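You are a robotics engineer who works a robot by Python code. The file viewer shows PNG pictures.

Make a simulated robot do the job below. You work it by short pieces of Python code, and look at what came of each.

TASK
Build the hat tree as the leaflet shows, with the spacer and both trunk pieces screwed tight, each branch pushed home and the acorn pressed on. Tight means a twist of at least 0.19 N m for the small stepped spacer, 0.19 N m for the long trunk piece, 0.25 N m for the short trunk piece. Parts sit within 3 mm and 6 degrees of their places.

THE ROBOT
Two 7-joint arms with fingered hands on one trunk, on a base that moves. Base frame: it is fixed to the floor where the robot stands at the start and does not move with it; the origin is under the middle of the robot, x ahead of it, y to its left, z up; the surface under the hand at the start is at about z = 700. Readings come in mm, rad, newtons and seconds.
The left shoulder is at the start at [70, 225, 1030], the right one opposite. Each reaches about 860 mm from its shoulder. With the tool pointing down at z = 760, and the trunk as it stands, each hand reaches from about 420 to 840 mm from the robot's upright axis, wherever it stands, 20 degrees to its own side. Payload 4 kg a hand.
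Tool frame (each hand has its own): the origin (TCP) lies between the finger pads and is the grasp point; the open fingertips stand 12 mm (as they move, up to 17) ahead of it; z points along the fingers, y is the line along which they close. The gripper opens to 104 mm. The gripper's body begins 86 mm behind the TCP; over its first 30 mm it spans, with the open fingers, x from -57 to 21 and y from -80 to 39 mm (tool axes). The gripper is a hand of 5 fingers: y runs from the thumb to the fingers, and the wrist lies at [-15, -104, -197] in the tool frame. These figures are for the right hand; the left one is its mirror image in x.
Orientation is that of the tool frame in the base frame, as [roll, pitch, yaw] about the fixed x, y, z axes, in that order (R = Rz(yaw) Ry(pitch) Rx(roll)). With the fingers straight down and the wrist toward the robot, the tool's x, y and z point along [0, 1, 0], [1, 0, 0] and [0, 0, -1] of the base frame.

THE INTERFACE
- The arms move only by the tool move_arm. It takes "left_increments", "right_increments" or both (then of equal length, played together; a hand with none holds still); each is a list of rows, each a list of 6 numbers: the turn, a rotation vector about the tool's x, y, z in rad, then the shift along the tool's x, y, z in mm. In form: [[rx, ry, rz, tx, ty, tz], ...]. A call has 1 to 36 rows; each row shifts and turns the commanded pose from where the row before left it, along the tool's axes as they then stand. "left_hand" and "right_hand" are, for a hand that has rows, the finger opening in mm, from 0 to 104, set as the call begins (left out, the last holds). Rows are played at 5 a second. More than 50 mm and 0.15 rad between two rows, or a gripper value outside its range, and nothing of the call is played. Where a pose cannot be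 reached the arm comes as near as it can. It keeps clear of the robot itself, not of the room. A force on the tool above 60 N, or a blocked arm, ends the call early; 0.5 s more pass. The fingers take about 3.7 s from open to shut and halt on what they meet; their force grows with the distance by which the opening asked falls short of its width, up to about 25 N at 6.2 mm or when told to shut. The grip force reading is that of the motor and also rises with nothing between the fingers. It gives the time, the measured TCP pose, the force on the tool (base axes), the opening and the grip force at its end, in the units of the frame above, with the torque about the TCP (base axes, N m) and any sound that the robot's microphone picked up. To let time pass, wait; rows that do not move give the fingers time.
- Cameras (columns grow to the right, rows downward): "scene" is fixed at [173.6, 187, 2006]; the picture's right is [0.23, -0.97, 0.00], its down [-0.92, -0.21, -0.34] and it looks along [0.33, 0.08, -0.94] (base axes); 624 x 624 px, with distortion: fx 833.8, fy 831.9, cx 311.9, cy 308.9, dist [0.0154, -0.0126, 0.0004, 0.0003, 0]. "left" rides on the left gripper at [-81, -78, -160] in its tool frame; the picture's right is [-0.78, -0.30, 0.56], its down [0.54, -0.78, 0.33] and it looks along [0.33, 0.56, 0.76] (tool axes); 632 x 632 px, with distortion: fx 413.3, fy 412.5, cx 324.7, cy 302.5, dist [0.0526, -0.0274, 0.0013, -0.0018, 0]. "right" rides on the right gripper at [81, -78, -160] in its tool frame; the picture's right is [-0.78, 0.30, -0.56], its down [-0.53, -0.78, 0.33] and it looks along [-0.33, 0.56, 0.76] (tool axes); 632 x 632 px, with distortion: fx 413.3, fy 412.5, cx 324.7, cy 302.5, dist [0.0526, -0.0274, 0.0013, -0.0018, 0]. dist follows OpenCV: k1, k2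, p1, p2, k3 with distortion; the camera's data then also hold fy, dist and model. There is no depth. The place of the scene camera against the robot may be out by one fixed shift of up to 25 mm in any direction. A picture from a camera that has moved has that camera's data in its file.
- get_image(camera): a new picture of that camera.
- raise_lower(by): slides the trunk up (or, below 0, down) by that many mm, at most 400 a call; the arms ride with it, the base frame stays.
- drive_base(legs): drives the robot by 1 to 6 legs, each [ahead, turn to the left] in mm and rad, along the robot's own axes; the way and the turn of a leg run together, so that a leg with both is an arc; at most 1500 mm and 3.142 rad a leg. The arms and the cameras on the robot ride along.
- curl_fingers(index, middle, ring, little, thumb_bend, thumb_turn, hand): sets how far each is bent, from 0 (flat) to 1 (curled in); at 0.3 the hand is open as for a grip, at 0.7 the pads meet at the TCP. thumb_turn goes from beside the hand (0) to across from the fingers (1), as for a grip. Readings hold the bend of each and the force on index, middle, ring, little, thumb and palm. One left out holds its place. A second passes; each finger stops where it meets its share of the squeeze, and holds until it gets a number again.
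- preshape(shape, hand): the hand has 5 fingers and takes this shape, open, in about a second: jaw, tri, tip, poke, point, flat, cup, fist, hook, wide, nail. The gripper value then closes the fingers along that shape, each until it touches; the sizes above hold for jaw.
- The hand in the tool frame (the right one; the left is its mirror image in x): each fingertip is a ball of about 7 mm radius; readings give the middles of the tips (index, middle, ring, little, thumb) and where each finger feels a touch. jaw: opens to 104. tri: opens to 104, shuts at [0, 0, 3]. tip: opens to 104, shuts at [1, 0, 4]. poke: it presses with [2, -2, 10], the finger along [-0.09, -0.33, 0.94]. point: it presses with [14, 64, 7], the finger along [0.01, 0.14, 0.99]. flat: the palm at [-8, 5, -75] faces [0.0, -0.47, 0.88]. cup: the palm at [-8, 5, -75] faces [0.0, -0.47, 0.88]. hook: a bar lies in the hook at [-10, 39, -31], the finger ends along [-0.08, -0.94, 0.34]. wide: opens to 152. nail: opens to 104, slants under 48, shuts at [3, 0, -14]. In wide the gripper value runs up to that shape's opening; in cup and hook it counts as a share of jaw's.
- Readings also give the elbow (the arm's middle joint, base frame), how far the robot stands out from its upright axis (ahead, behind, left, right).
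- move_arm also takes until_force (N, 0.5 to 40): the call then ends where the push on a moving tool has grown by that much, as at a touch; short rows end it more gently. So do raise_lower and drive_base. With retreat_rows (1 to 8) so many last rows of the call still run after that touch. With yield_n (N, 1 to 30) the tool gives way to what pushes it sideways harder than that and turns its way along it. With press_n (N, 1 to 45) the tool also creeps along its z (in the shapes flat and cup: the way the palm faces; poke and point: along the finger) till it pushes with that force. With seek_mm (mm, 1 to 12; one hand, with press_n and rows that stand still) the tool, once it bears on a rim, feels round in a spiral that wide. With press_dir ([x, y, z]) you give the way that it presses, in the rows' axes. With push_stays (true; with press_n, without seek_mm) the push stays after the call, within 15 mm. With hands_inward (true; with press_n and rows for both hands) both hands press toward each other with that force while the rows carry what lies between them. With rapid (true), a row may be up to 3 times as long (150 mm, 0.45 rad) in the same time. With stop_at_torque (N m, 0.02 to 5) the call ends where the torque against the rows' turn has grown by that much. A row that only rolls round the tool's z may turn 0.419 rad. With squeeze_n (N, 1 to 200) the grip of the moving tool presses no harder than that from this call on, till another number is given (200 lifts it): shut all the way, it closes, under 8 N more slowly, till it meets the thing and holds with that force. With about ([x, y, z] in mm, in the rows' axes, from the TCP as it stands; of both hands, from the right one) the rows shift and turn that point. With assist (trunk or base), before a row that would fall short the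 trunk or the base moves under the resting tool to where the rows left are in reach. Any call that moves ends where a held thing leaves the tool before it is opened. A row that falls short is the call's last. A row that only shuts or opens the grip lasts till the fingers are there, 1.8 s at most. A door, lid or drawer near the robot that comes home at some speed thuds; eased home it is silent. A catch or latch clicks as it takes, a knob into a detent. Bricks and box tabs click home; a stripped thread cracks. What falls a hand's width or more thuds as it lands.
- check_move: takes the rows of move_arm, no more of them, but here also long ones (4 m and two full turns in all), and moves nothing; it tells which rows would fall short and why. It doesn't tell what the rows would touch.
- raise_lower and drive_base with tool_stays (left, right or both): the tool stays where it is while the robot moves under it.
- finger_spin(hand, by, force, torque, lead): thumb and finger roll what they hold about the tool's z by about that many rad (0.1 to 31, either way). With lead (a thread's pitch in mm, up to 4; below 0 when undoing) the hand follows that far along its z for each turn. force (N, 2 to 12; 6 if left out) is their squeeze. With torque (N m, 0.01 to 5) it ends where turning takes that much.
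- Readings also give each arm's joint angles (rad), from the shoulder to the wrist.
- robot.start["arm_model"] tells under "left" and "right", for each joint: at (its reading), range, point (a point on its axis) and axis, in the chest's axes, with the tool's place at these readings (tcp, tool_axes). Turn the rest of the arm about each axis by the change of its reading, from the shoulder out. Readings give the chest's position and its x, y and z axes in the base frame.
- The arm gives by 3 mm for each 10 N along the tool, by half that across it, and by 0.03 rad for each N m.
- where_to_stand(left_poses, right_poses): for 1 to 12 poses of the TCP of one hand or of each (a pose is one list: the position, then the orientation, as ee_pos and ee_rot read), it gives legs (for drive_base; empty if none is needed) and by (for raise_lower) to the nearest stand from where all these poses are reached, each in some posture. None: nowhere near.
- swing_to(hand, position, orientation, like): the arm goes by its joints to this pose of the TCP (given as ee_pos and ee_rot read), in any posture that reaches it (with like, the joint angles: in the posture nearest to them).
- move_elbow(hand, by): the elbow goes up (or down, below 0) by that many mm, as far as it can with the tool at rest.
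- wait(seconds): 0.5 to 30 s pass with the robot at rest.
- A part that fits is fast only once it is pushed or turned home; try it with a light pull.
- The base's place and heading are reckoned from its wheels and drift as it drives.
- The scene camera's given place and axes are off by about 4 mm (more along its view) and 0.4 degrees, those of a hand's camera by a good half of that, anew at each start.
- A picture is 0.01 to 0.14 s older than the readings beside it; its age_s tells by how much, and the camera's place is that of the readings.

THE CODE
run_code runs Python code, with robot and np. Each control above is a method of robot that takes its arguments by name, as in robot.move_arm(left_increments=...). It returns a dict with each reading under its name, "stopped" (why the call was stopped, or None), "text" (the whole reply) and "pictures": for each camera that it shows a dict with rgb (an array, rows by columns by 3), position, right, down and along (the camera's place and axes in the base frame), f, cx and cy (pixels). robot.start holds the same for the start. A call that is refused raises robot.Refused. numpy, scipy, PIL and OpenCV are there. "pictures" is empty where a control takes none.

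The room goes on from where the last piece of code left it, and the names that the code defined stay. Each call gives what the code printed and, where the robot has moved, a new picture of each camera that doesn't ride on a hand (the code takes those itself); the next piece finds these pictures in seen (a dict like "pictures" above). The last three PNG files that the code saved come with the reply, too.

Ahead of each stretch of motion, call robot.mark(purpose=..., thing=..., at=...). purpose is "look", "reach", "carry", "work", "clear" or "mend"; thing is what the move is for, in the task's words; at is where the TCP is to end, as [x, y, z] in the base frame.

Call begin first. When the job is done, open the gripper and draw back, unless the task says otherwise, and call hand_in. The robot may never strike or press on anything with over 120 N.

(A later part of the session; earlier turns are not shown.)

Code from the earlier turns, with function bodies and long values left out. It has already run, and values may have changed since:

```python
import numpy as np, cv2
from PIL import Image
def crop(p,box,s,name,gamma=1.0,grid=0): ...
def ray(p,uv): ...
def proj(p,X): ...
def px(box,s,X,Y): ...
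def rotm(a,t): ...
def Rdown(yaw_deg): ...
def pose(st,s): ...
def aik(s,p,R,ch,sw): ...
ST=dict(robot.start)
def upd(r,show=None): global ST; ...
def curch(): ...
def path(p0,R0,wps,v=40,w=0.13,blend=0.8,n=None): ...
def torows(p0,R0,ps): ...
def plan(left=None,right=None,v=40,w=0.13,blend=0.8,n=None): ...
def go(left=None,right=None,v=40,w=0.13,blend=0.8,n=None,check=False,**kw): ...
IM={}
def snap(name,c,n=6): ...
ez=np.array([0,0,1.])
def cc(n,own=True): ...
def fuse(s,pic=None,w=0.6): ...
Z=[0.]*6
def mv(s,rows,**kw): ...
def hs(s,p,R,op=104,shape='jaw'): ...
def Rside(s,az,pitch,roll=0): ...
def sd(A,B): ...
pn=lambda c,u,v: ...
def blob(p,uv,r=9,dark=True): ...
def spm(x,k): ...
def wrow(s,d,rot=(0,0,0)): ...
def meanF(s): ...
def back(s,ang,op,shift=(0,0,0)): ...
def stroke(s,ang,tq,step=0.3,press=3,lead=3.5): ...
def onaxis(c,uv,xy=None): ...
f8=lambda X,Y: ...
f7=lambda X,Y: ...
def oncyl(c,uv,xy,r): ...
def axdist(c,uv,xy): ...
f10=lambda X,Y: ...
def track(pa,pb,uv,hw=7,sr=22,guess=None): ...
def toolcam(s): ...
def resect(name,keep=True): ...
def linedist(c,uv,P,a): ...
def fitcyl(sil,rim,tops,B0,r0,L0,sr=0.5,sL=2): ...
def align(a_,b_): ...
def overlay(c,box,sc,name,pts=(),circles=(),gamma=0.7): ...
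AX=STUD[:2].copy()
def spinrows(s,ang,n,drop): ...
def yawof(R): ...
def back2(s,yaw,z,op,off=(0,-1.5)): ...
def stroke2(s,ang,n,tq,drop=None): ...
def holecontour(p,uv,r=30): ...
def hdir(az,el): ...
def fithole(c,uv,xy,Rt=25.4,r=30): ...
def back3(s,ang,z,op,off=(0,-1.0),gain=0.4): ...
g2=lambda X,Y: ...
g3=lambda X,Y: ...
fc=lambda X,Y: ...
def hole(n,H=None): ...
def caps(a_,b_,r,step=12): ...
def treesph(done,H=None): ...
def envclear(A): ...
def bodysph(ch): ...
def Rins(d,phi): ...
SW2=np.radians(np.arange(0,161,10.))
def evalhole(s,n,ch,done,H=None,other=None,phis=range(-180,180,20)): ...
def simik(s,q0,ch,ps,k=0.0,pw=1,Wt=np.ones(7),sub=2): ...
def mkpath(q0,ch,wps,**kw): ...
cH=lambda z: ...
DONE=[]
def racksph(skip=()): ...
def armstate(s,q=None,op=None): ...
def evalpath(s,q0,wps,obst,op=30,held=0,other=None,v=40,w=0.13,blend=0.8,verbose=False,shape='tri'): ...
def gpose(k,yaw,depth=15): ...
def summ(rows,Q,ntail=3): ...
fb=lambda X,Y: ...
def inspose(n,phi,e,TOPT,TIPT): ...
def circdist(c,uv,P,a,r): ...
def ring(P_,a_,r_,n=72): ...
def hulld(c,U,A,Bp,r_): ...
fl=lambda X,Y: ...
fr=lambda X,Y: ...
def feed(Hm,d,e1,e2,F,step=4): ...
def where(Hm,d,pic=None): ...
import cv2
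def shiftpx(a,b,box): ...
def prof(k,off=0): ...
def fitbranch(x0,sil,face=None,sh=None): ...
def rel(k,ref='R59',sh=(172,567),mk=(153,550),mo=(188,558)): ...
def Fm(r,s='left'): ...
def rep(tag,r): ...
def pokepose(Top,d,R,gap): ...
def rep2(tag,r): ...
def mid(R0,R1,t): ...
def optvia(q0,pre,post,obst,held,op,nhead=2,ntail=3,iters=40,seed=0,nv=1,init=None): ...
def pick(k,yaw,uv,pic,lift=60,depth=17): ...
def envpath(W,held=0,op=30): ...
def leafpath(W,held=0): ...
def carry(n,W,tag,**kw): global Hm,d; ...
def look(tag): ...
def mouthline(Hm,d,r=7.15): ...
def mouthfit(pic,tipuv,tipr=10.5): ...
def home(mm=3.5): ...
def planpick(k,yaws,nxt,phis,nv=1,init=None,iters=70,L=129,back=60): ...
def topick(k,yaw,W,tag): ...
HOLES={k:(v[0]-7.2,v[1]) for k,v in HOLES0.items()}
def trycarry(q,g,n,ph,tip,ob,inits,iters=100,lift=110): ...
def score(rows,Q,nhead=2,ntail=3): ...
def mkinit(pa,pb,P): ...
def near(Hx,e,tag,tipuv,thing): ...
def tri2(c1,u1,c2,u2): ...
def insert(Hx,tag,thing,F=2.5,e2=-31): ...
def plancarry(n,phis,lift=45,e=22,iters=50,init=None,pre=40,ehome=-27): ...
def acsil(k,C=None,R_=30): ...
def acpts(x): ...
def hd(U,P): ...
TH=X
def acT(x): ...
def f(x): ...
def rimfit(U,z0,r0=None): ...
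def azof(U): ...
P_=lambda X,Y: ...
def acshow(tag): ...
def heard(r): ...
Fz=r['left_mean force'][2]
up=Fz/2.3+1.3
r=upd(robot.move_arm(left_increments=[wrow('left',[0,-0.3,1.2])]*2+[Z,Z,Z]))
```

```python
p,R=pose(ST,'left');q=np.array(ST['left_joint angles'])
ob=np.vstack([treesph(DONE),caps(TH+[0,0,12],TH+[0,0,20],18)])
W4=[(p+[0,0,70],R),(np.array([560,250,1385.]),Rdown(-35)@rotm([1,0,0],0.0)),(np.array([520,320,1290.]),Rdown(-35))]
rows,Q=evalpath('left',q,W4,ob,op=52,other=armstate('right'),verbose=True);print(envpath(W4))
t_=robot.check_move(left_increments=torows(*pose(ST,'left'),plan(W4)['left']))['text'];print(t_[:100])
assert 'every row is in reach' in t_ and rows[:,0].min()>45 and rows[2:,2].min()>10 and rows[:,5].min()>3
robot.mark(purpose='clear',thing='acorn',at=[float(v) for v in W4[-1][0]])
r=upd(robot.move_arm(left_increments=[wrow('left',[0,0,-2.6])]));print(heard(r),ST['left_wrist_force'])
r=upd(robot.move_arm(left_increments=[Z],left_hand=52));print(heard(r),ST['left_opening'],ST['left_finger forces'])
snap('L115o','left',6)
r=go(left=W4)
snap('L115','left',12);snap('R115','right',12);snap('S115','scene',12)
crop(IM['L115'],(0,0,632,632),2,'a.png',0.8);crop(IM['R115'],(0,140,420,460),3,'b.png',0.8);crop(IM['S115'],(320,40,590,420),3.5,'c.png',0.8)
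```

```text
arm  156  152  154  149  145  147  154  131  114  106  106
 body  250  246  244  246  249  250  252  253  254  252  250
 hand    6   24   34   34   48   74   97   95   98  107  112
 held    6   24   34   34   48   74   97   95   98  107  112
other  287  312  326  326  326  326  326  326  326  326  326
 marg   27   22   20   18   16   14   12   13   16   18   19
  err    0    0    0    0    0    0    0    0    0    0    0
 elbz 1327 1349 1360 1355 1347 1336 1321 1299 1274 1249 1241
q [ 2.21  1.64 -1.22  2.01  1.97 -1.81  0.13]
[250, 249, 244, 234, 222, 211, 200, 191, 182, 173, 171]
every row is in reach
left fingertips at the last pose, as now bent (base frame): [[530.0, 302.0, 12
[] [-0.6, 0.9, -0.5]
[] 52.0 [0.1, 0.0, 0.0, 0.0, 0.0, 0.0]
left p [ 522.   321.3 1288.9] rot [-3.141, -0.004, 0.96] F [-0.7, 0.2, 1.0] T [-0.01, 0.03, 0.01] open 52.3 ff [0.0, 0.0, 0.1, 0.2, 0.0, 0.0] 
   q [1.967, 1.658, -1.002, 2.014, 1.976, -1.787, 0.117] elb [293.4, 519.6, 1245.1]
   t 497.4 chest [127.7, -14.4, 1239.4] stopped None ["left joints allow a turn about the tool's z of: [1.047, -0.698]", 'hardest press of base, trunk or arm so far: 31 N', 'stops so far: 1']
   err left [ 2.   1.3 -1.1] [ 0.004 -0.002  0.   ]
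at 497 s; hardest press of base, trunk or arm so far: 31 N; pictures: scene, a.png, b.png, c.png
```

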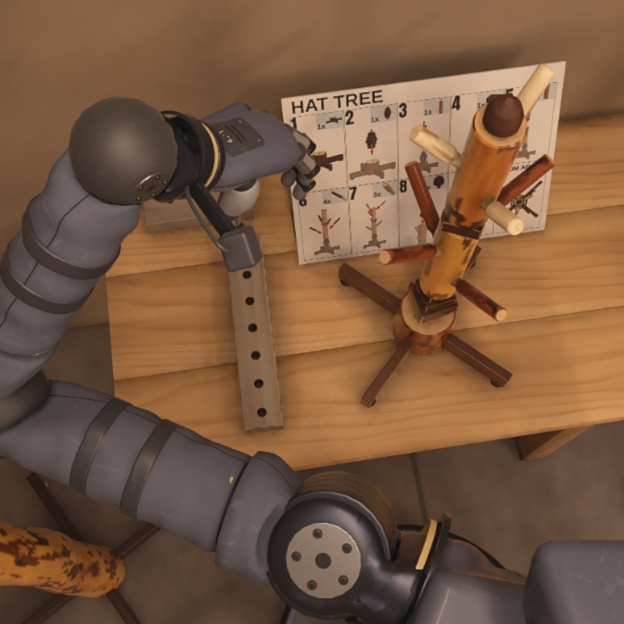

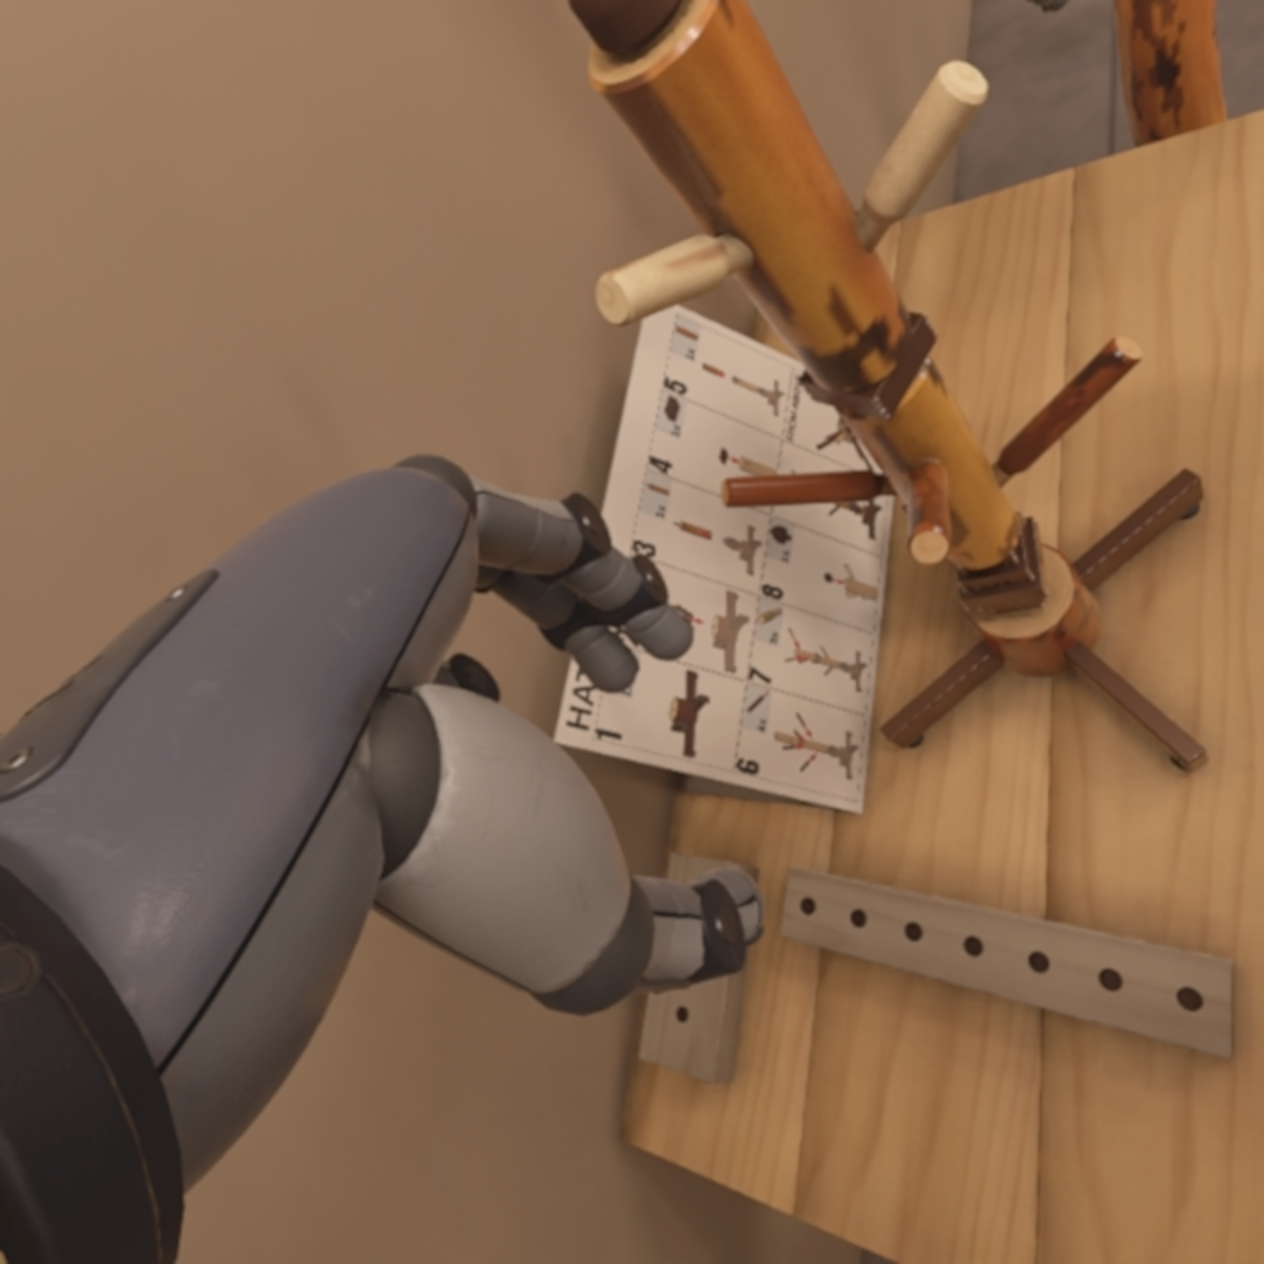

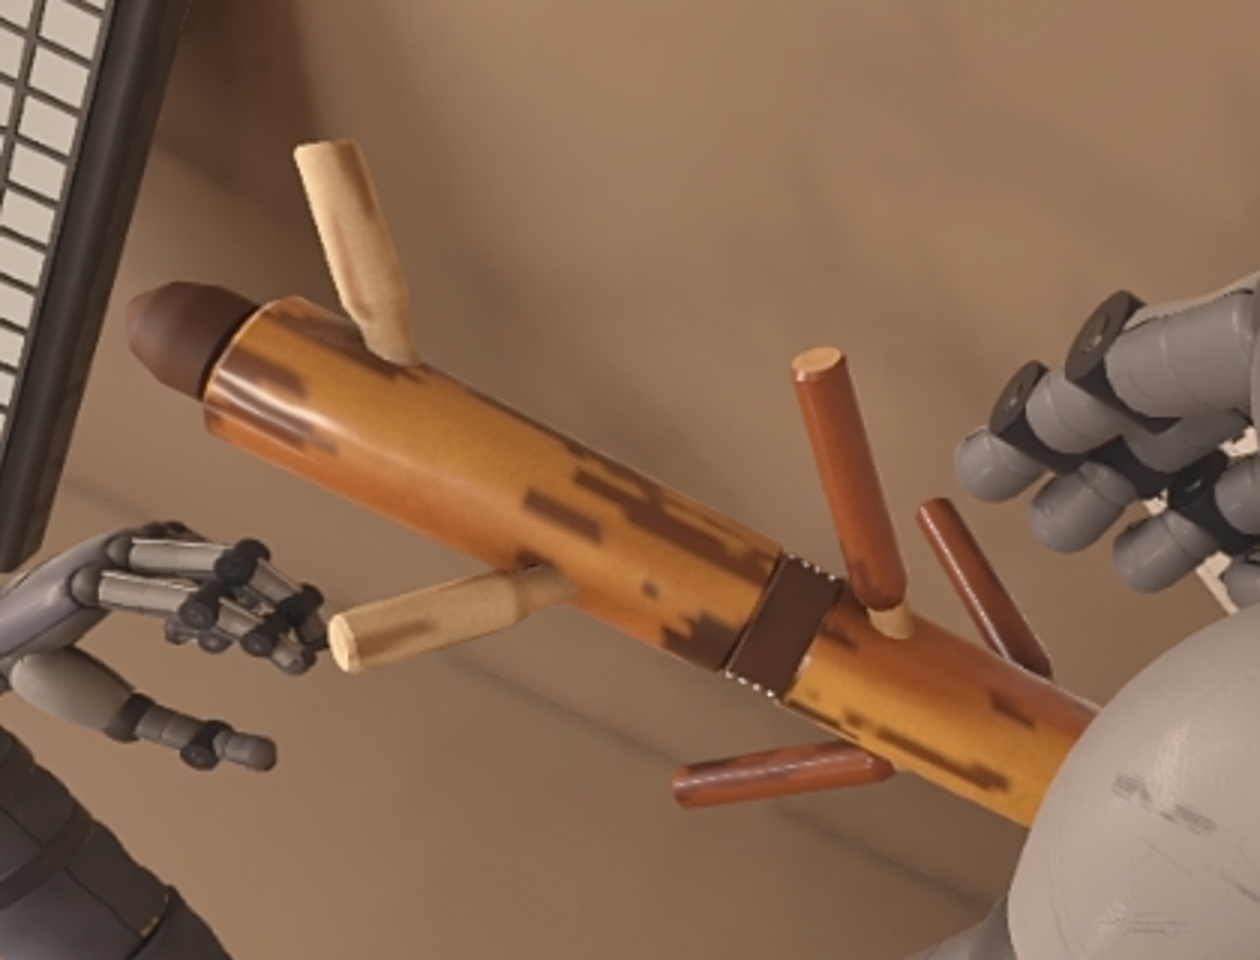

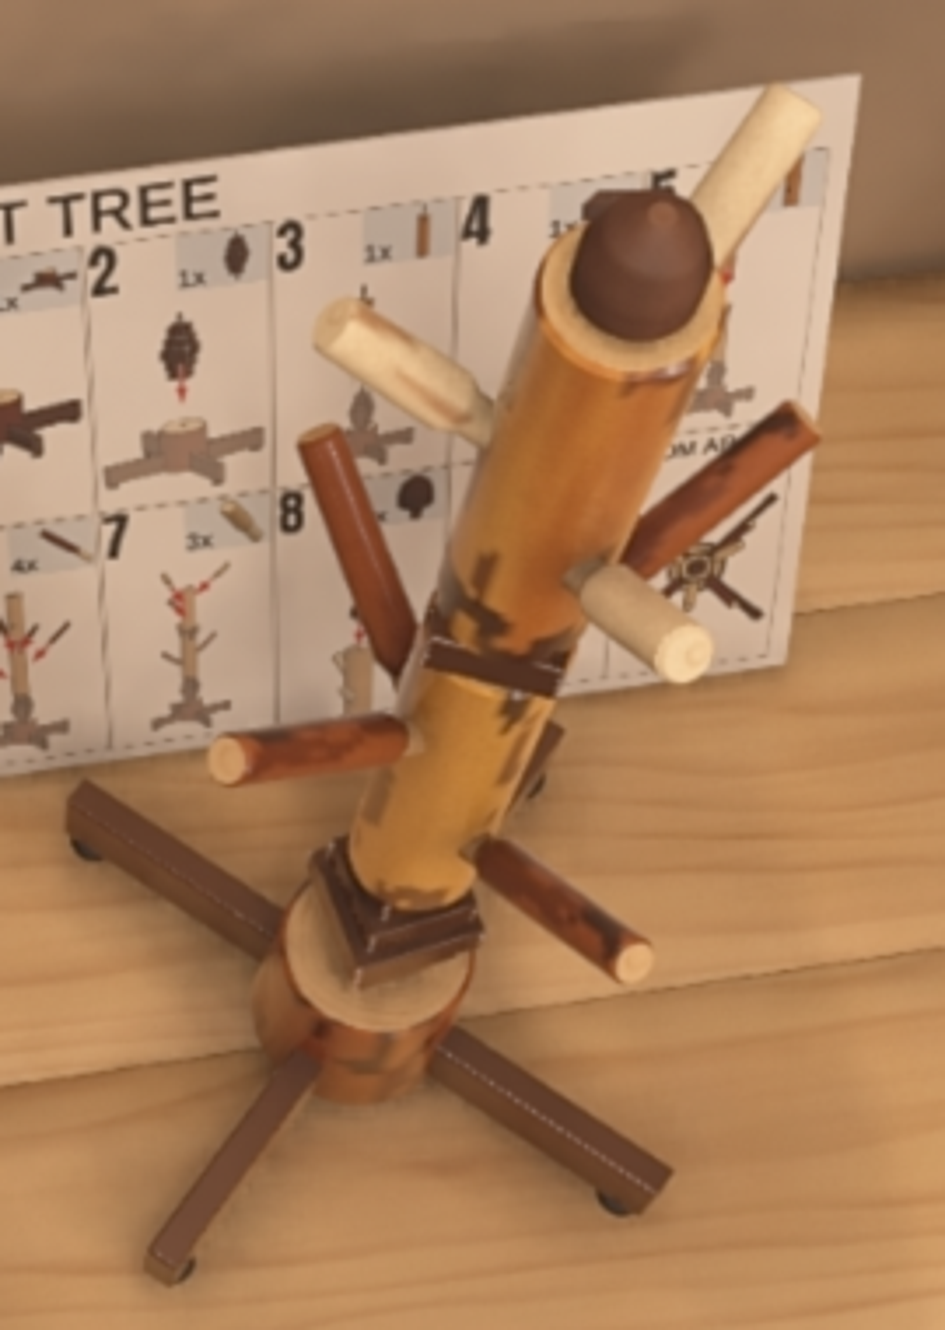

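```python
cL=resect('L115');cR=resect('R115');cS=cc('S115')
Lp_=lambda X,Y:(cL,px((0,0),2,X,Y));Rp_=lambda X,Y:(cR,px((0,140),3,X,Y));Sp_=lambda X,Y:(cS,px((320,40),3.5,X,Y))
TT={'LH1':[Lp_(1127,350),Sp_(633,962)],'LH2':[Lp_(727,492),Rp_(932,505),Sp_(318,433)],'LH3':[Lp_(929,546),Sp_(227,760),Rp_(679,787)],'LH4':[Rp_(818,359),Sp_(803,420)],
    'SH1':[Lp_(964,81),Rp_(341,644),Sp_(686,653)],'SH3':[Lp_(612,299),Sp_(337,322)],'SH2':[Rp_(325,147),Sp_(797,103)]}
for n,O in TT.items():
    A_=np.zeros((3,3));b_=np.zeros(3)
    for c,u in O:
        o,v=ray(c,u);M=np.eye(3)-np.outer(v,v);A_+=M;b_+=M@o
    X=np.linalg.solve(A_,b_);H_,d_=hole(n);v=X-H_
    print(n,'len %.1f el %.1f az %.1f (hole %.1f)'%(np.linalg.norm(v),np.degrees(np.arcsin(v[2]/np.linalg.norm(v))),np.degrees(np.arctan2(v[1],v[0])),HOLES[n][0]),[np.linalg.norm(proj(c,X)-u).round(1) for c,u in O])
Sk=[k for k in IM if k[0]=='S'];print([(k,IM[k]['st']['time']) for k in Sk[-10:]])
im=Image.new('RGB',(1500,1000))
for i,k in enumerate([Sk[-7],'S58','S115']):
    im.paste(crop(IM[k],(402,262,464,324),8,'a.png',0.6,grid=10),(i*500,0));im.paste(crop(IM[k],(432,190,494,252),8,'a.png',0.6,grid=10),(i*500,500))
im.save('a.png')
```

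```text
lf {'L115': 35}
L115 35 [-0.5  0.4  0.9  1.5 -0.4 -0.6]
lf {'R115': 7}
R115 7 [-0.  -0.2  0.5  0.6 -0.5 -0.2]
LH1 len 104.6 el 38.6 az -137.1 (hole -137.6) [np.float64(0.3), np.float64(0.2)]
LH2 len 105.8 el 39.9 az 43.7 (hole 42.4) [np.float64(1.1), np.float64(1.4), np.float64(0.8)]
LH3 len 107.3 el 39.9 az 132.4 (hole 132.4) [np.float64(0.2), np.float64(0.8), np.float64(0.7)]
LH4 len 105.4 el 39.3 az -47.6 (hole -47.6) [np.float64(1.2), np.float64(1.0)]
SH1 len 65.2 el 38.9 az -146.4 (hole -147.0) [np.float64(0.1), np.float64(0.6), np.float64(0.5)]
SH3 len 65.6 el 39.5 az 94.4 (hole 93.6) [np.float64(0.7), np.float64(0.5)]
SH2 len 64.4 el 38.8 az -27.6 (hole -26.5) [np.float64(0.7), np.float64(0.7)]
[('S2', 15.8), ('S7', 31.4), ('S12', 100.1), ('S28', 182.2), ('S52a', 288.8), ('S52', 290.5), ('S58', 297.9), ('S105', 471.5), ('S109', 485.9), ('S115', 497.4)]
at 497 s; hardest press of base, trunk or arm so far: 31 N; pictures: a.png
```

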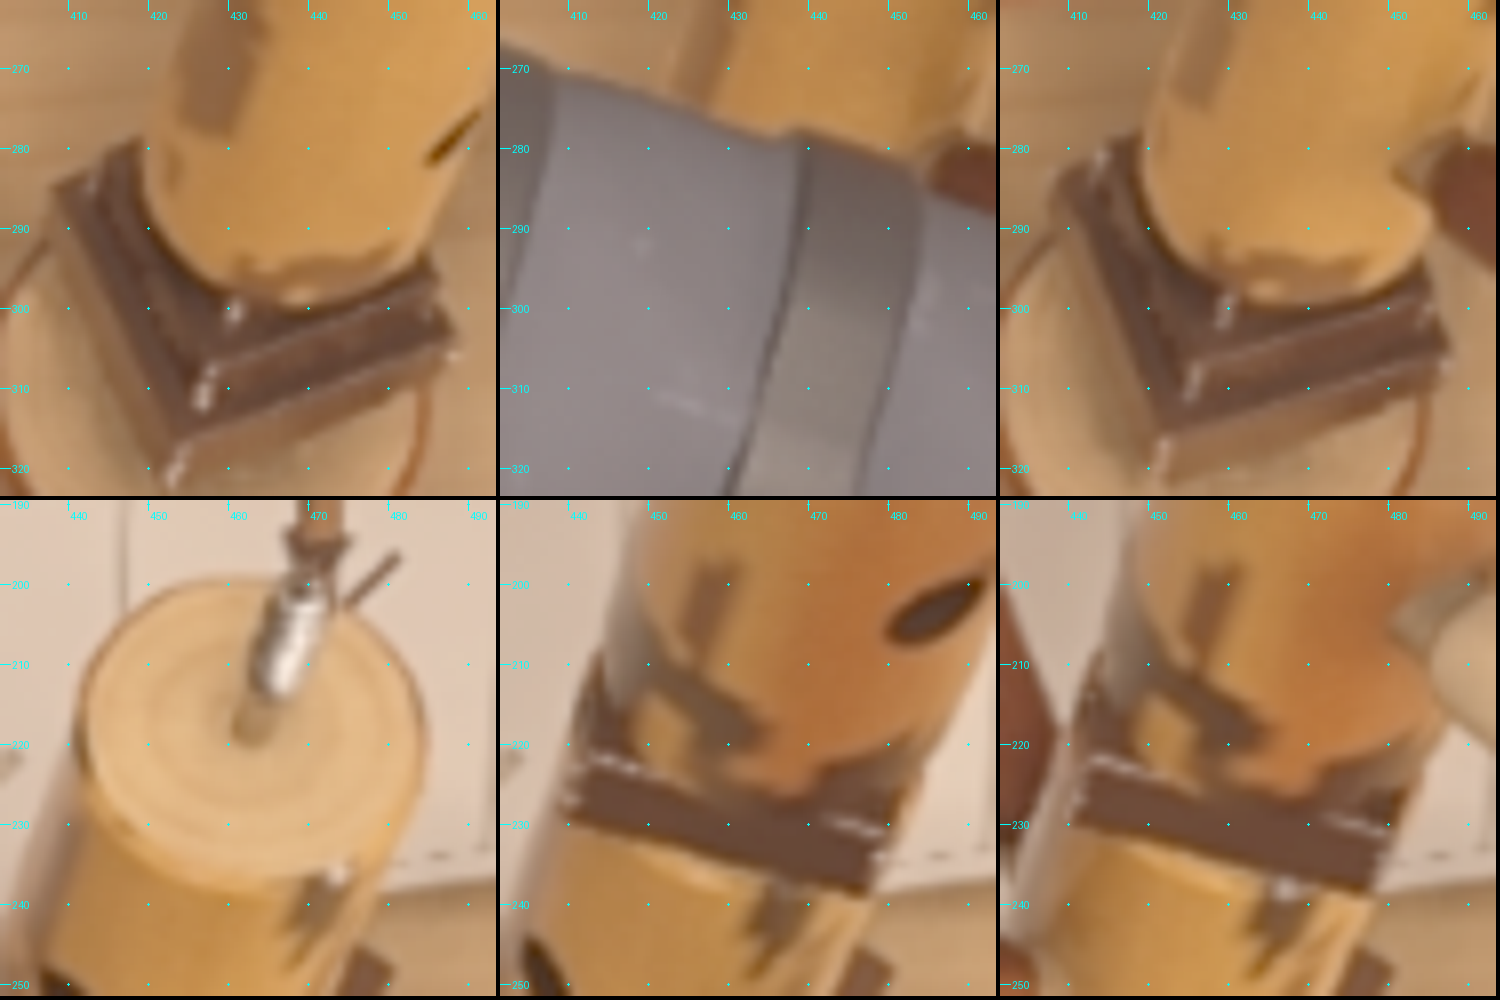

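```python
im=Image.new('RGB',(1500,1000));BX={}
for i,k in enumerate(['L52','L58b','L68','L71','L77','L115']):
    c=cc(k);C_=np.r_[AX,865];u=proj(c,C_);h=int(62*c['f']/np.linalg.norm(C_-c['position']));x0,y0=int(u[0]-h),int(u[1]-h);BX[k]=(x0,y0,500/(2*h))
    im.paste(crop(IM[k],(x0,y0,x0+2*h,y0+2*h),500/(2*h),'a.png',0.6),((i%3)*500,(i//3)*500))
im.save('a.png')
# same scene camera: bark marks of both trunk pieces, before the slip and now
for nm,uv in (('long',(470,241)),('short',(459,212)),('short2',(459,202))):
    o_=[]
    for k in ('S52a','S58','S115'):
        u,_=track(IM['S52a'],IM[k],uv,5,6);o_.append(round(oncyl(cS,u,AX,25.4)[1]%360,1))
    print(nm,o_)
# spacer: direction of its strongest horizontal edges
def edgeaz(k):
    c=cc(k);g=cv2.GaussianBlur(IM[k]['rgb'].astype(np.float32).mean(2),(0,0),0.7);from scipy.ndimage import map_coordinates
    G=np.mgrid[-45:45:.5,-45:45:.5];X=np.c_[G[0].ravel()+AX[0],G[1].ravel()+AX[1],np.full(G[0].size,862.)];U=proj(c,X)
    I=map_coordinates(g,[U[:,1],U[:,0]],order=3).reshape(G[0].shape);gx,gy=np.gradient(np.log(I+10));best=[]
    for a_ in np.arange(0,90,0.25):
        s_=0
        for b_ in (a_,a_+90):
            n_=np.array([np.cos(np.radians(b_)),np.sin(np.radians(b_))]);r_=((G[0]*n_[0]+G[1]*n_[1]+70)*2);w_=(gx*n_[0]+gy*n_[1]).ravel();i_=r_.ravel().astype(int);f_=r_.ravel()-i_
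            s_+=((np.bincount(i_,w_*(1-f_),300)+np.bincount(i_+1,w_*f_,300))**4).sum()
        best.append(s_)
    return np.arange(0,90,0.25)[np.argmax(best)]
print({k:edgeaz(k) for k in ('S28','L55','L52','R52a','L58b','R58b','L68','R68','L71','R74','L77','L115','S115')})
X,e_=tri2(resect('L83o'),px((280,330),4,822-680,169),cR,px((0,140),3,679,787));M_=oncyl(cc('L80'),proj(cc('L80'),hole('LH3')[0])+[0,0.6],AX,25.4)[0];print('LH3 len',np.linalg.norm(X-M_),e_)
```

```text
long [np.float64(214.3), np.float64(207.1), np.float64(208.5)]
short [np.float64(156.6), np.float64(149.4), np.float64(151.0)]
short2 [np.float64(147.4), np.float64(139.9), np.float64(141.1)]
{'S28': np.float64(35.75), 'L55': np.float64(35.5), 'L52': np.float64(35.5), 'R52a': np.float64(25.75), 'L58b': np.float64(32.0), 'R58b': np.float64(25.5), 'L68': np.float64(54.0), 'R68': np.float64(51.5), 'L71': np.float64(31.75), 'R74': np.float64(51.0), 'L77': np.float64(33.0), 'L115': np.float64(31.25), 'S115': np.float64(31.75)}
lf {'L83o': 8}
L83o 8 [-0.  -0.3  0.4 -1.5 -0.9 -1.1]
LH3 len 108.00359048869812 1.7354489791402803
at 497 s; hardest press of base, trunk or arm so far: 31 N; pictures: a.png
```

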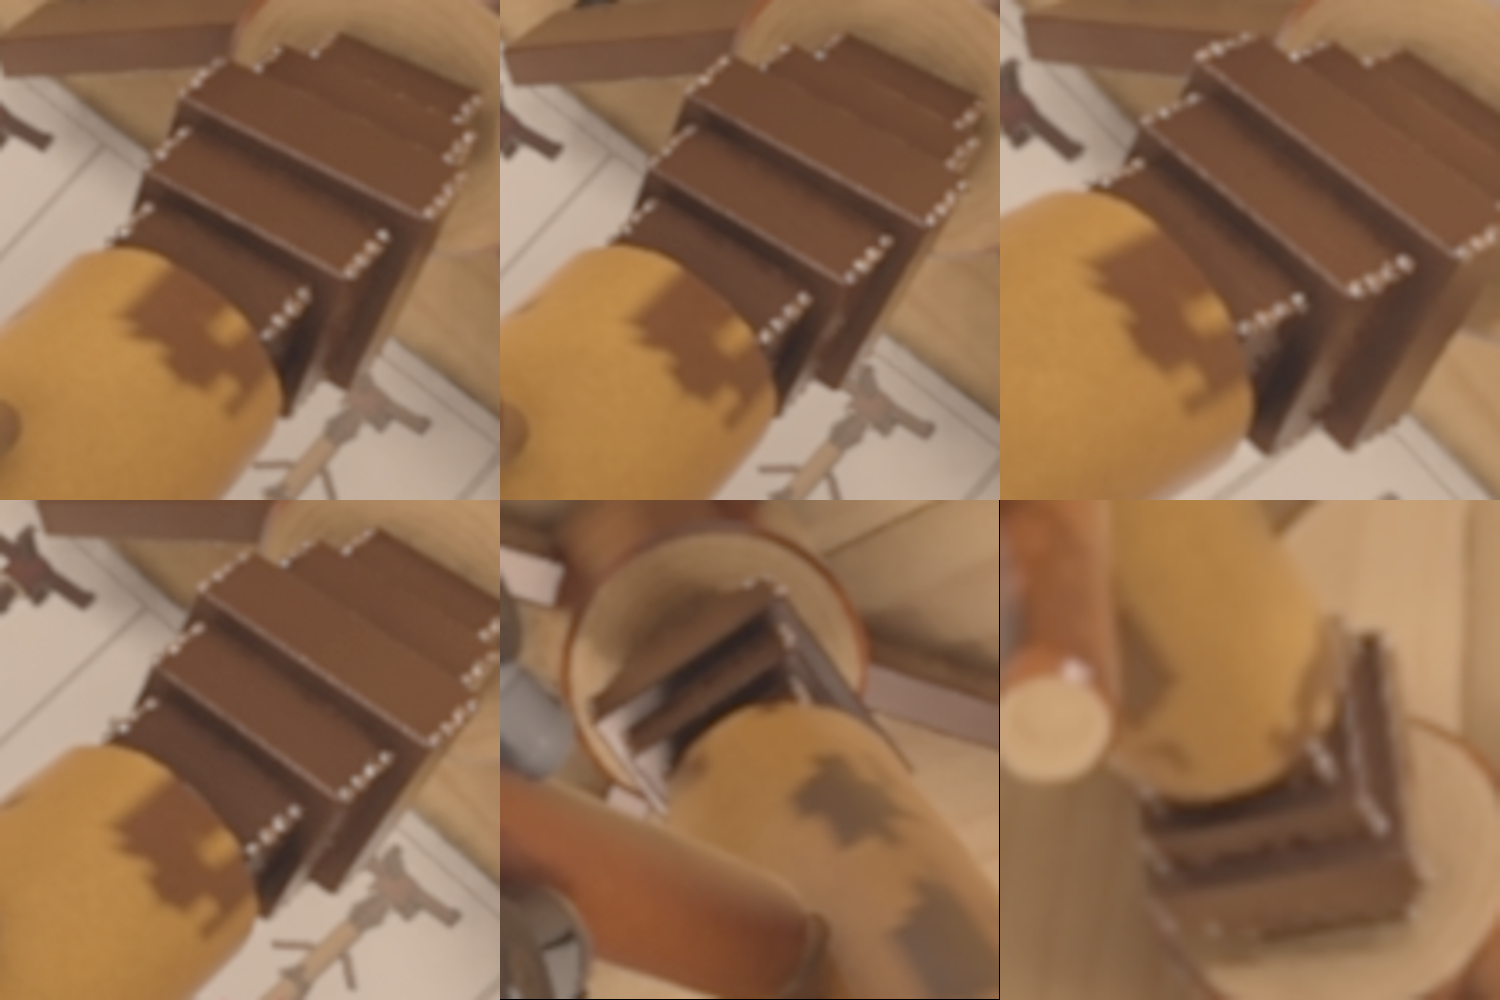

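```python
ch=curch()
BR=np.vstack([np.vstack([caps(hole(n)[0],hole(n)[0]+hdir(np.radians(HOLES[n][0]),np.radians(39.5))*(99 if n[0]=='L' else 59),9.5,5)]) for n in HOLES]+[caps(np.r_[AX,1121],np.r_[AX,1122],33),caps(np.r_[AX,740],np.r_[AX,865],42),caps(TH+[0,0,12],TH+[0,0,20],18)])
res=[]
for s_,shape,azs in (('right','jaw',range(70,125,5)),('right','tri',range(70,125,5)),('left','tri',range(-80,40,8))):
  for az in azs:
    for pit in (0,10,20):
      for z_ in range(930,1090,10):
        Rr_=Rside(s_,az,pit);P_=np.r_[AX,z_]
        c_=min(sd(hs(s_,P_-Rr_[:,2]*b_,Rr_,op_,shape),BR) for b_,op_ in ((0,47),(0,70),(20,70),(45,70),(80,70)))
        if c_>12:
            o=aik(s_,P_,Rr_,ch,SW2)
            if o is not None and o[3].max()>0.25: res.append((int(c_),s_,shape,az,pit,z_,round(float(o[3].max()),2)))
res.sort(reverse=True)
for key in (('right','jaw'),('right','tri'),('left','tri')): print([r_ for r_ in res if r_[1:3]==key][:8])
```

```text
[]
[(14, 'right', 'tri', 100, 10, 940, 0.56), (14, 'right', 'tri', 95, 10, 940, 0.57), (14, 'right', 'tri', 90, 10, 940, 0.58), (14, 'right', 'tri', 85, 10, 940, 0.56), (14, 'right', 'tri', 80, 10, 940, 0.5), (14, 'right', 'tri', 75, 10, 940, 0.49), (14, 'right', 'tri', 70, 10, 940, 0.43), (13, 'right', 'tri', 120, 10, 940, 0.4)]
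[(15, 'left', 'tri', -80, 20, 940, 0.5), (14, 'left', 'tri', 16, 10, 940, 0.31), (14, 'left', 'tri', 8, 10, 940, 0.44), (14, 'left', 'tri', 0, 10, 940, 0.48), (14, 'left', 'tri', -8, 10, 940, 0.47), (14, 'left', 'tri', -16, 10, 940, 0.41), (14, 'left', 'tri', -80, 10, 940, 0.59), (13, 'left', 'tri', -24, 10, 940, 0.37)]
at 497 s; hardest press of base, trunk or arm so far: 31 N; pictures: none, as the robot has not moved
```

```python
RH=Rside('right',95,10);pH=np.r_[642.3,123.4,941.]+RH[:,2]*1
qR=np.array(ST['right_joint angles']);pr,Rr=pose(ST,'right')
Wr=[(pH-RH[:,2]*130+[8,0,5],RH),(pH,RH)]
rows,Q=evalpath('right',qR,Wr,BR,op=76,shape='tri',other=armstate('left'),verbose=True,v=30)
print([int(sd(hs('right',p_,R_,76,'tri'),treesph([])[:30])) for p_,R_ in path(pr,Rr,Wr,v=30)])
t_=robot.check_move(right_increments=torows(pr,Rr,plan(None,Wr,v=30)['right']))['text'];print(t_[:60])
assert 'every row is in reach' in t_ and rows[:,0].min()>40 and rows[:,1].min()>25 and rows[:,2].min()>10
robot.mark(purpose='mend',thing='long trunk piece',at=[float(v) for v in pH])
upd(robot.preshape(shape='tri',hand='right'))
r=go(right=[Wr[0],(pH-RH[:,2]*55,RH)],v=35,right_hand=74)
snap('R116','right',6);snap('L116','left',6);crop(IM['R116'],(0,0,632,632),1.6,'a.png',0.8)
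```

```text
arm  211  203  196  189  184  179  176  173  169  156  131  107  100
 body  183  175  169  163  157  151  146  141  133  125  116  106  103
 hand  155  142  134  126  105   90   80   67   48   28   16   19   14
 held  155  142  134  126  105   90   80   67   48   28   16   19   14
other  326  326  326  326  326  326  326  326  326  326  326  326  326
 marg   59   68   77   79   76   74   71   68   63   58   53   47   45
  err    0    0    0    0    0    0    0    0    0    0    0    0    0
 elbz 1007  999  992  985  980  975  972  969  965  962  960  958  958
q [ 0.52  0.05 -0.99  1.38  1.36 -0.33  0.55]
[204, 188, 172, 156, 140, 125, 110, 88, 63, 39, 19, 9, 7]
every row is in reach
right fingertips at the last pose, as 
right p [646.5  69.7 950.9] rot [3.136, -1.402, 1.667] F [-0.3, 0.2, 0.5] T [0.04, 0.01, -0.02] open 75.2 ff [0.0, 0.1, 0.0, 0.0, 0.0, 0.0] 
   q [0.616, 0.225, -1.08, 1.45, 1.649, -0.281, 0.442] elb [330.3, -343.2, 982.0]
   t 500.8 chest [127.6, -12.3, 1240.8] stopped None ["right joints allow a turn about the tool's z of: [0.0, 0.0]", 'hardest press of base, trunk or arm so far: 31 N', 'stops so far: 1']
   err right [-0.435 -0.723  0.523] [ 0.006 -0.     0.003]
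at 501 s; hardest press of base, trunk or arm so far: 31 N; pictures: scene, a.png
```

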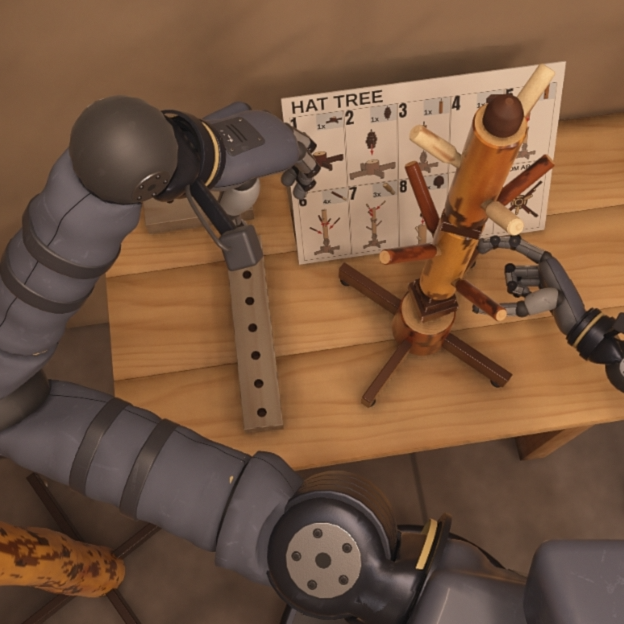

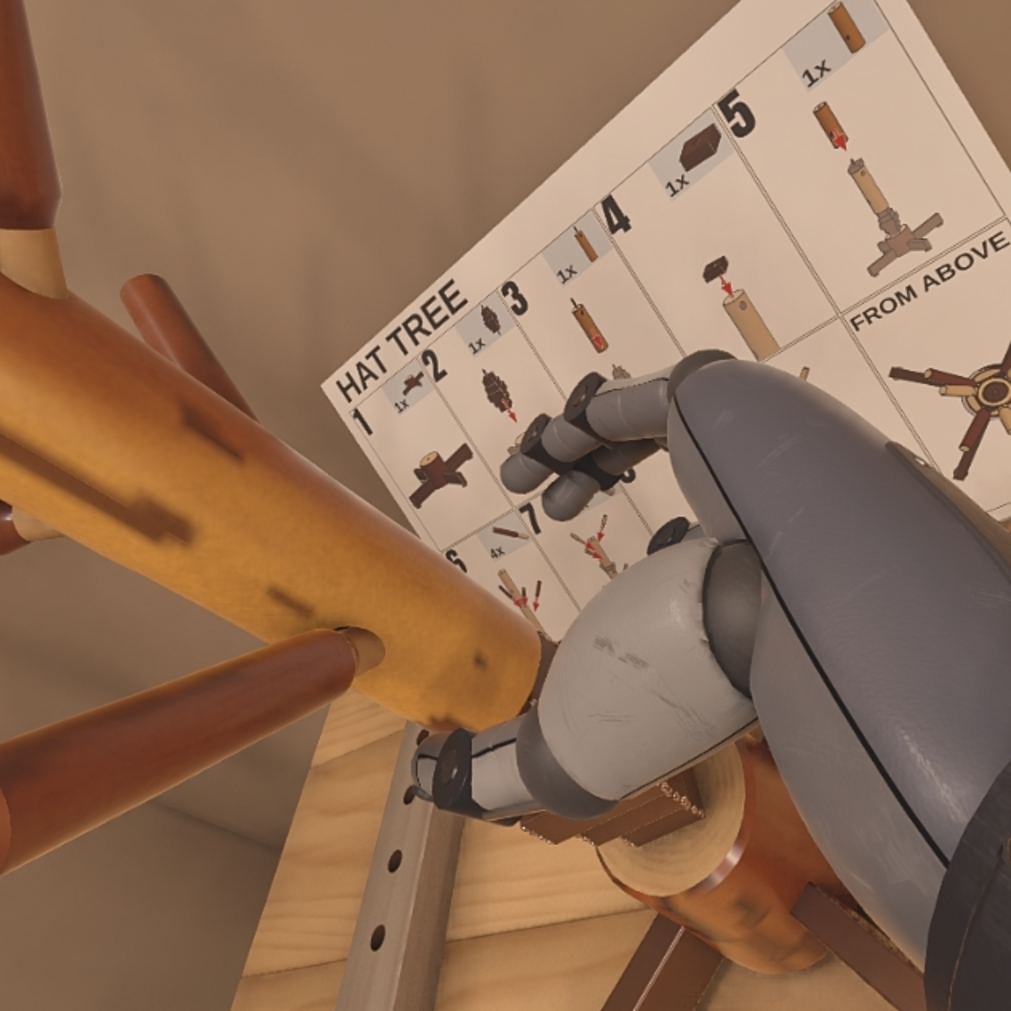

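```python
robot.mark(purpose='mend',thing='long trunk piece',at=[float(x) for x in pH])
r=go(right=[(pH,RH)],v=20)
r=mv('right',[Z]*8,right_hand=0,squeeze_n=20)
print(ST['right_touch'],ST['right_fingertips'],ST.get('right_mean force'))
snap('R117','right')
```

```text
right p [641.2 124.8 939.2] rot [3.126, -1.394, 1.671] F [-0.2, 0.1, 0.5] T [-0.02, 0.03, -0.02] open 75.2 ff [0.0, 0.1, 0.0, 0.1, 0.0, 0.0] 
   q [0.628, 0.113, -1.162, 1.374, 1.463, -0.194, 0.602] elb [341.6, -306.4, 976.8]
   t 502.2 chest [127.4, -12.0, 1240.7] stopped None ["right joints allow a turn about the tool's z of: [0.0, 0.0]", 'hardest press of base, trunk or arm so far: 31 N', 'stops so far: 1']
   err right [-1.014  0.419 -1.626] [-0.002 -0.003 -0.002]
right p [641.4 124.7 939. ] rot [3.126, -1.394, 1.671] F [-0.4, 1.2, 0.3] T [0.03, -0.02, -0.01] open 43.2 ff [10.3, 9.1, 0.0, 0.0, 19.7, 0.0] 
   q [0.627, 0.113, -1.162, 1.374, 1.459, -0.194, 0.604] elb [341.6, -306.4, 976.8]
   t 505.5 chest [127.4, -11.8, 1240.7] stopped None ['left_mean force: [0.1, 0.1, -0.18]', 'right_mean force: [-0.24, 0.47, 0.15]', 'right_touch: [[9.2, 26.1, 5.5], [-9.1, 26.3, 3.4], -, -, [0.2, -25.1, 2.8]]', "right joints allow a turn about the tool's z of: [0.0, 0.0]", 'hardest press of base, trunk or arm so far: 31 N', 'stops so far: 1']
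[[9.2, 26.1, 5.5], [-9.1, 26.3, 3.4], None, None, [0.2, -25.1, 2.8]] [[9.8, 30.6, 4.3], [-9.3, 30.8, 4.9], [-25.0, -5.6, -66.3], [-36.6, -6.1, -70.7], [0.4, -29.1, 2.9]] [-0.24, 0.47, 0.15]
at 506 s; hardest press of base, trunk or arm so far: 31 N; pictures: scene
```

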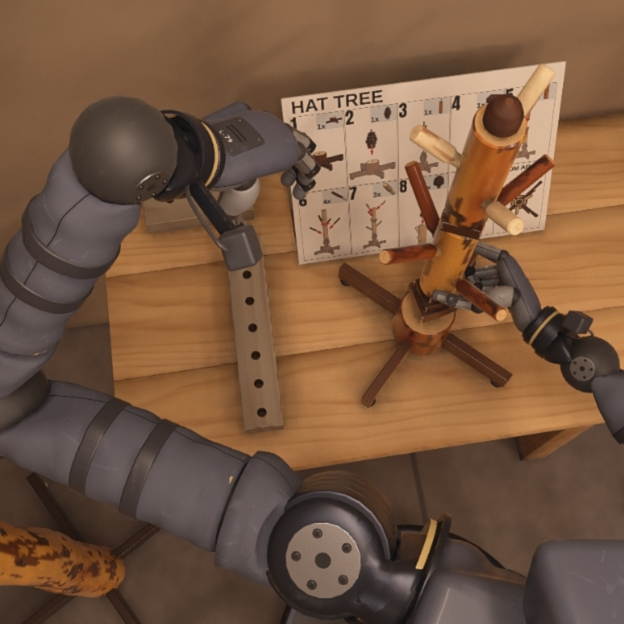

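```python
robot.mark(purpose='work',thing='long trunk piece',at=[641.4,124.7,939.0])
snap('S118','scene')
def tq(r):
    p,_=pose(ST,'right');F=np.array(r.get('right_mean force',ST['right_wrist_force']));T=np.array(ST['right_wrist_torque'])
    d=(p-np.array([642.9,123.4,p[2]]))/1000
    return T[2]+np.cross(d,F)[2]
tot=0
for i in range(3):
    r=robot.move_arm(right_increments=[[float(x) for x in wrow('right',[0,0,0],rot=(0,0,-0.015))]]*2+[Z]*2);upd(r)
    tot+=0.03
    print(tot,ST['right_ee_pos'],ST['right_ee_rot'],ST['right_wrist_torque'],r.get('right_mean force'),tq(r),heard(r),ST['right_touch'],r['stopped'])
    if abs(tq(r))>=0.24 or heard(r): break
snap('R118','right')
```

```text
0.03 [641.5, 125.1, 939.6] [-3.139, -1.392, 1.628] [-0.01, 0.03, 0.12] [-1.0, 0.05, -0.01] 0.12162999999999999 [] [[8.4, 25.9, 4.1], [-8.7, 26.4, 3.4], None, None, [-1.3, -25.1, 2.5]] None
0.06 [641.2, 126.0, 939.5] [3.14, -1.39, 1.603] [0.01, 0.11, 0.19] [-1.1, -0.2, -1.0] 0.19319999999999998 [] [[7.6, 26.6, 4.4], [-9.9, 26.2, 3.4], None, None, [-0.9, -24.9, 3.0]] None
0.09 [641.0, 125.6, 939.8] [3.13, -1.392, 1.584] [0.01, 0.1, 0.21] [-1.09, 0.14, 0.44] 0.212132 [] [[7.6, 25.6, 4.3], [-8.9, 25.7, 3.6], None, None, [-1.0, -25.2, 3.0]] None
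at 508 s; hardest press of base, trunk or arm so far: 31 N; pictures: scene
```

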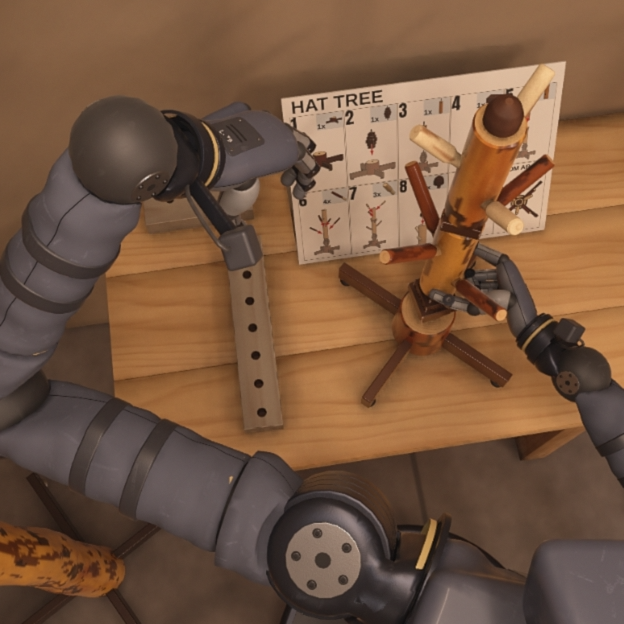

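```python
snap('S119','scene')
for nm,uv in dict(L1=(386,257),L2=(501,315),L3=(549,160),L4=(411,166),S1=(418,131),S2=(515,227),S3=(546,72),F1=(345,270),F2=(369,400),F3=(503,378)).items():
    try: print(nm,np.array(track(IM['S118'],IM['S119'],uv)))
    except Exception as e:
        try: print(nm,np.array(track('S118','S119',uv)))
        except Exception as e2: print(nm,e,e2)
```

```text
L1 setting an array element with a sequence. The requested array has an inhomogeneous shape after 1 dimensions. The detected shape was (2,) + inhomogeneous part. string indices must be integers, not 'str'
L2 setting an array element with a sequence. The requested array has an inhomogeneous shape after 1 dimensions. The detected shape was (2,) + inhomogeneous part. string indices must be integers, not 'str'
L3 setting an array element with a sequence. The requested array has an inhomogeneous shape after 1 dimensions. The detected shape was (2,) + inhomogeneous part. string indices must be integers, not 'str'
L4 setting an array element with a sequence. The requested array has an inhomogeneous shape after 1 dimensions. The detected shape was (2,) + inhomogeneous part. string indices must be integers, not 'str'
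S1 setting an array element with a sequence. The requested array has an inhomogeneous shape after 1 dimensions. The detected shape was (2,) + inhomogeneous part. string indices must be integers, not 'str'
S2 setting an array element with a sequence. The requested array has an inhomogeneous shape after 1 dimensions. The detected shape was (2,) + inhomogeneous part. string indices must be integers, not 'str'
S3 setting an array element with a sequence. The requested array has an inhomogeneous shape after 1 dimensions. The detected shape was (2,) + inhomogeneous part. string indices must be integers, not 'str'
F1 setting an array element with a sequence. The requested array has an inhomogeneous shape after 1 dimensions. The detected shape was (2,) + inhomogeneous part. string indices must be integers, not 'str'
F2 setting an array element with a sequence. The requested array has an inhomogeneous shape after 1 dimensions. The detected shape was (2,) + inhomogeneous part. string indices must be integers, not 'str'
F3 setting an array element with a sequence. The requested array has an inhomogeneous shape after 1 dimensions. The detected shape was (2,) + inhomogeneous part. string indices must be integers, not 'str'
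at 508 s; hardest press of base, trunk or arm so far: 31 N; pictures: none, as the robot has not moved
```

```python
PTS=dict(L1=(386,257),L2=(501,315),L3=(549,160),L4=(411,166),S1=(418,131),S2=(515,227),S3=(546,72),F1=(345,270),F2=(369,400),F3=(503,378))
def cmp(a,b):
    for nm,uv in PTS.items():
        q,c=track(IM[a],IM[b],uv,sr=8);print(nm,np.round(q-np.array(uv),2),round(float(c),3))
cmp('S118','S119')
```

```text
L1 [ 0.01 -0.11] 0.997
L2 [-0.79  0.06] 0.896
L3 [-0.   -0.04] 1.0
L4 [-0.01 -0.06] 0.999
S1 [-0.03 -0.04] 0.998
S2 [-0.02 -0.01] 0.997
S3 [-0.07 -0.07] 0.998
F1 [-0.03 -0.03] 0.999
F2 [0.05 0.09] 0.998
F3 [0.04 0.05] 0.992
at 508 s; hardest press of base, trunk or arm so far: 31 N; pictures: none, as the robot has not moved
```

```python
for i in range(2):
    r=robot.move_arm(right_increments=[[float(x) for x in wrow('right',[0,0,0],rot=(0,0,-0.015))]]*2+[Z]*2,right_hand=0,squeeze_n=25);upd(r)
    tot+=0.03
    print(tot,ST['right_ee_pos'],ST['right_ee_rot'],ST['right_wrist_torque'],r.get('right_mean force'),tq(r),heard(r),ST['right_touch'],ST['right_finger forces'],r['stopped'])
    if abs(tq(r))>=0.25 or heard(r): break
snap('S120','scene');cmp('S118','S120')
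```

```text
0.12 [640.8, 125.7, 939.8] [-3.129, -1.388, 1.534] [-0.02, 0.04, 0.31] [-1.98, 1.22, 0.19] 0.311992 [] [[8.0, 26.1, 4.1], [-9.1, 26.0, 3.5], None, None, [-0.8, -25.1, 2.8]] [11.8, 11.5, 0.1, 0.0, 25.3, 0.0] None
L1 [-0.28 -0.48] 0.967
L2 [-1.14  0.05] 0.883
L3 [0.14 0.32] 0.991
L4 [ 0.46 -0.43] 0.975
S1 [ 0.09 -0.35] 0.98
S2 [-0.23  0.01] 0.989
S3 [0.32 0.06] 0.988
F1 [-0.05 -0.  ] 0.998
F2 [0.01 0.09] 0.978
F3 [0.04 0.04] 0.986
at 509 s; hardest press of base, trunk or arm so far: 31 N; pictures: scene
```

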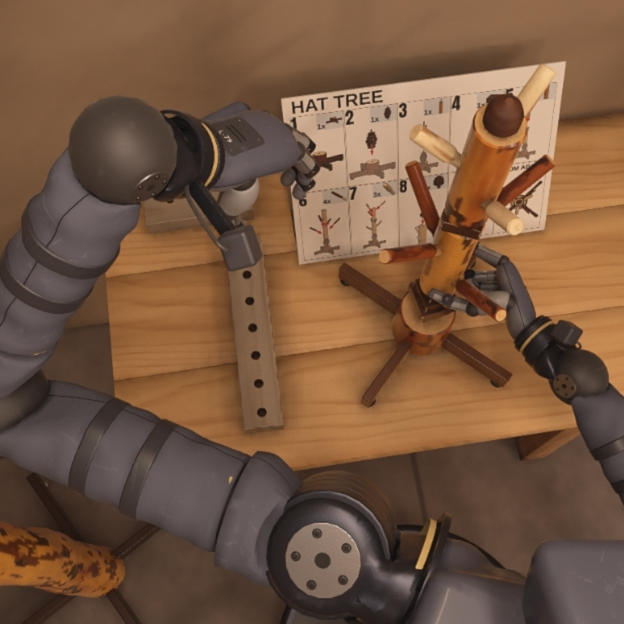

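```python
p,R=pose(ST,'right');print(p,R)
```

```text
[640.8 125.7 939.8] [[ 0.007  1.     0.024]
 [ 0.182 -0.024  0.983]
 [ 0.983 -0.002 -0.182]]
at 509 s; hardest press of base, trunk or arm so far: 31 N; pictures: none, as the robot has not moved
```

```python
q0=np.array(ST['right_joint angles'])
for nm,wp in dict(cur=[(p-R[:,2]*80,R),(p-R[:,2]*190+np.array([0,0,-15]),R)],flat=[(p+np.array([0,-190,0]),R)],flat2=[(p+np.array([-10,-200,10]),R)],orig=[(pH-RH[:,2]*55,RH),(pH-RH[:,2]*190,RH)]).items():
    print(nm);evalpath('right',q0,wp,BR,op=74,v=20,verbose=True)
```

```text
cur
  arm   98  113  129  146  163  173  183  184  185  186  186
 body   91  100  110  121  132  144  156  168  173  174  174
 hand   18   19   20   27   38   51   66   81   96  112  117
 held   18   19   20   27   38   51   66   81   96  112  117
other  999  999  999  999  999  999  999  999  999  999  999
 marg   45   50   56   61   67   73   79   85   84   83   83
  err    0    0    0    0    0    0    0    0    0    0    0
 elbz  946  948  951  955  961  969  979  989  993  992  992
q [ 0.51  0.53 -0.94  1.68  1.72 -0.3   0.44]
flat
  arm   98  113  129  145  162  167  167  167  167  167  167  167
 body   91  101  112  123  135  148  162  168  166  166  165  165
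 hand   17   21   25   33   44   56   69   83   97  112  126  131
 held   17   21   25   33   44   56   69   83   97  112  126  131
other  999  999  999  999  999  999  999  999  999  999  999  999
 marg   45   50   55   61   67   73   79   83   85   87   89   89
  err    0    0    0    0    0    0    0    0    0    0    0    0
 elbz  946  949  953  958  965  975  988  992  987  984  982  981
q [ 0.48  0.49 -0.9   1.61  1.83 -0.34  0.27]
flat2
  arm   98  114  131  148  165  172  173  174  175  176  176  177
 body   91  101  112  123  134  147  159  171  173  173  173  173
 hand   17   21   25   33   44   57   70   84   98  113  127  132
 held   17   21   25   33   44   57   70   84   98  113  127  132
other  999  999  999  999  999  999  999  999  999  999  999  999
 marg   45   50   56   62   68   74   80   86   85   84   84   84
  err    0    0    0    0    0    0    0    0    0    0    0    0
 elbz  946  948  952  956  963  972  982  993  993  990  989  988
q [ 0.47  0.55 -0.9   1.67  1.82 -0.33  0.32]
orig
  arm   98  114  131  149  165  181  185  189  192  194  195  195
 body   95  120  144  149  152  155  158  161  163  166  168  169
 hand   18   17   18   25   36   48   61   74   88  102  116  121
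 held   18   17   18   25   36   48   61   74   88  102  116  121
other  999  999  999  999  999  999  999  999  999  999  999  999
 marg   45   54   62   65   68   71   74   77   79   81   84   84
  err    0    0    0    0    0    0    0    0    0    0    0    0
 elbz  950  965  986  988  988  988  988  988  989  990  991  991
q [ 0.57  0.45 -0.85  1.53  1.89 -0.53  0.25]
at 509 s; hardest press of base, trunk or arm so far: 31 N; pictures: none, as the robot has not moved
```

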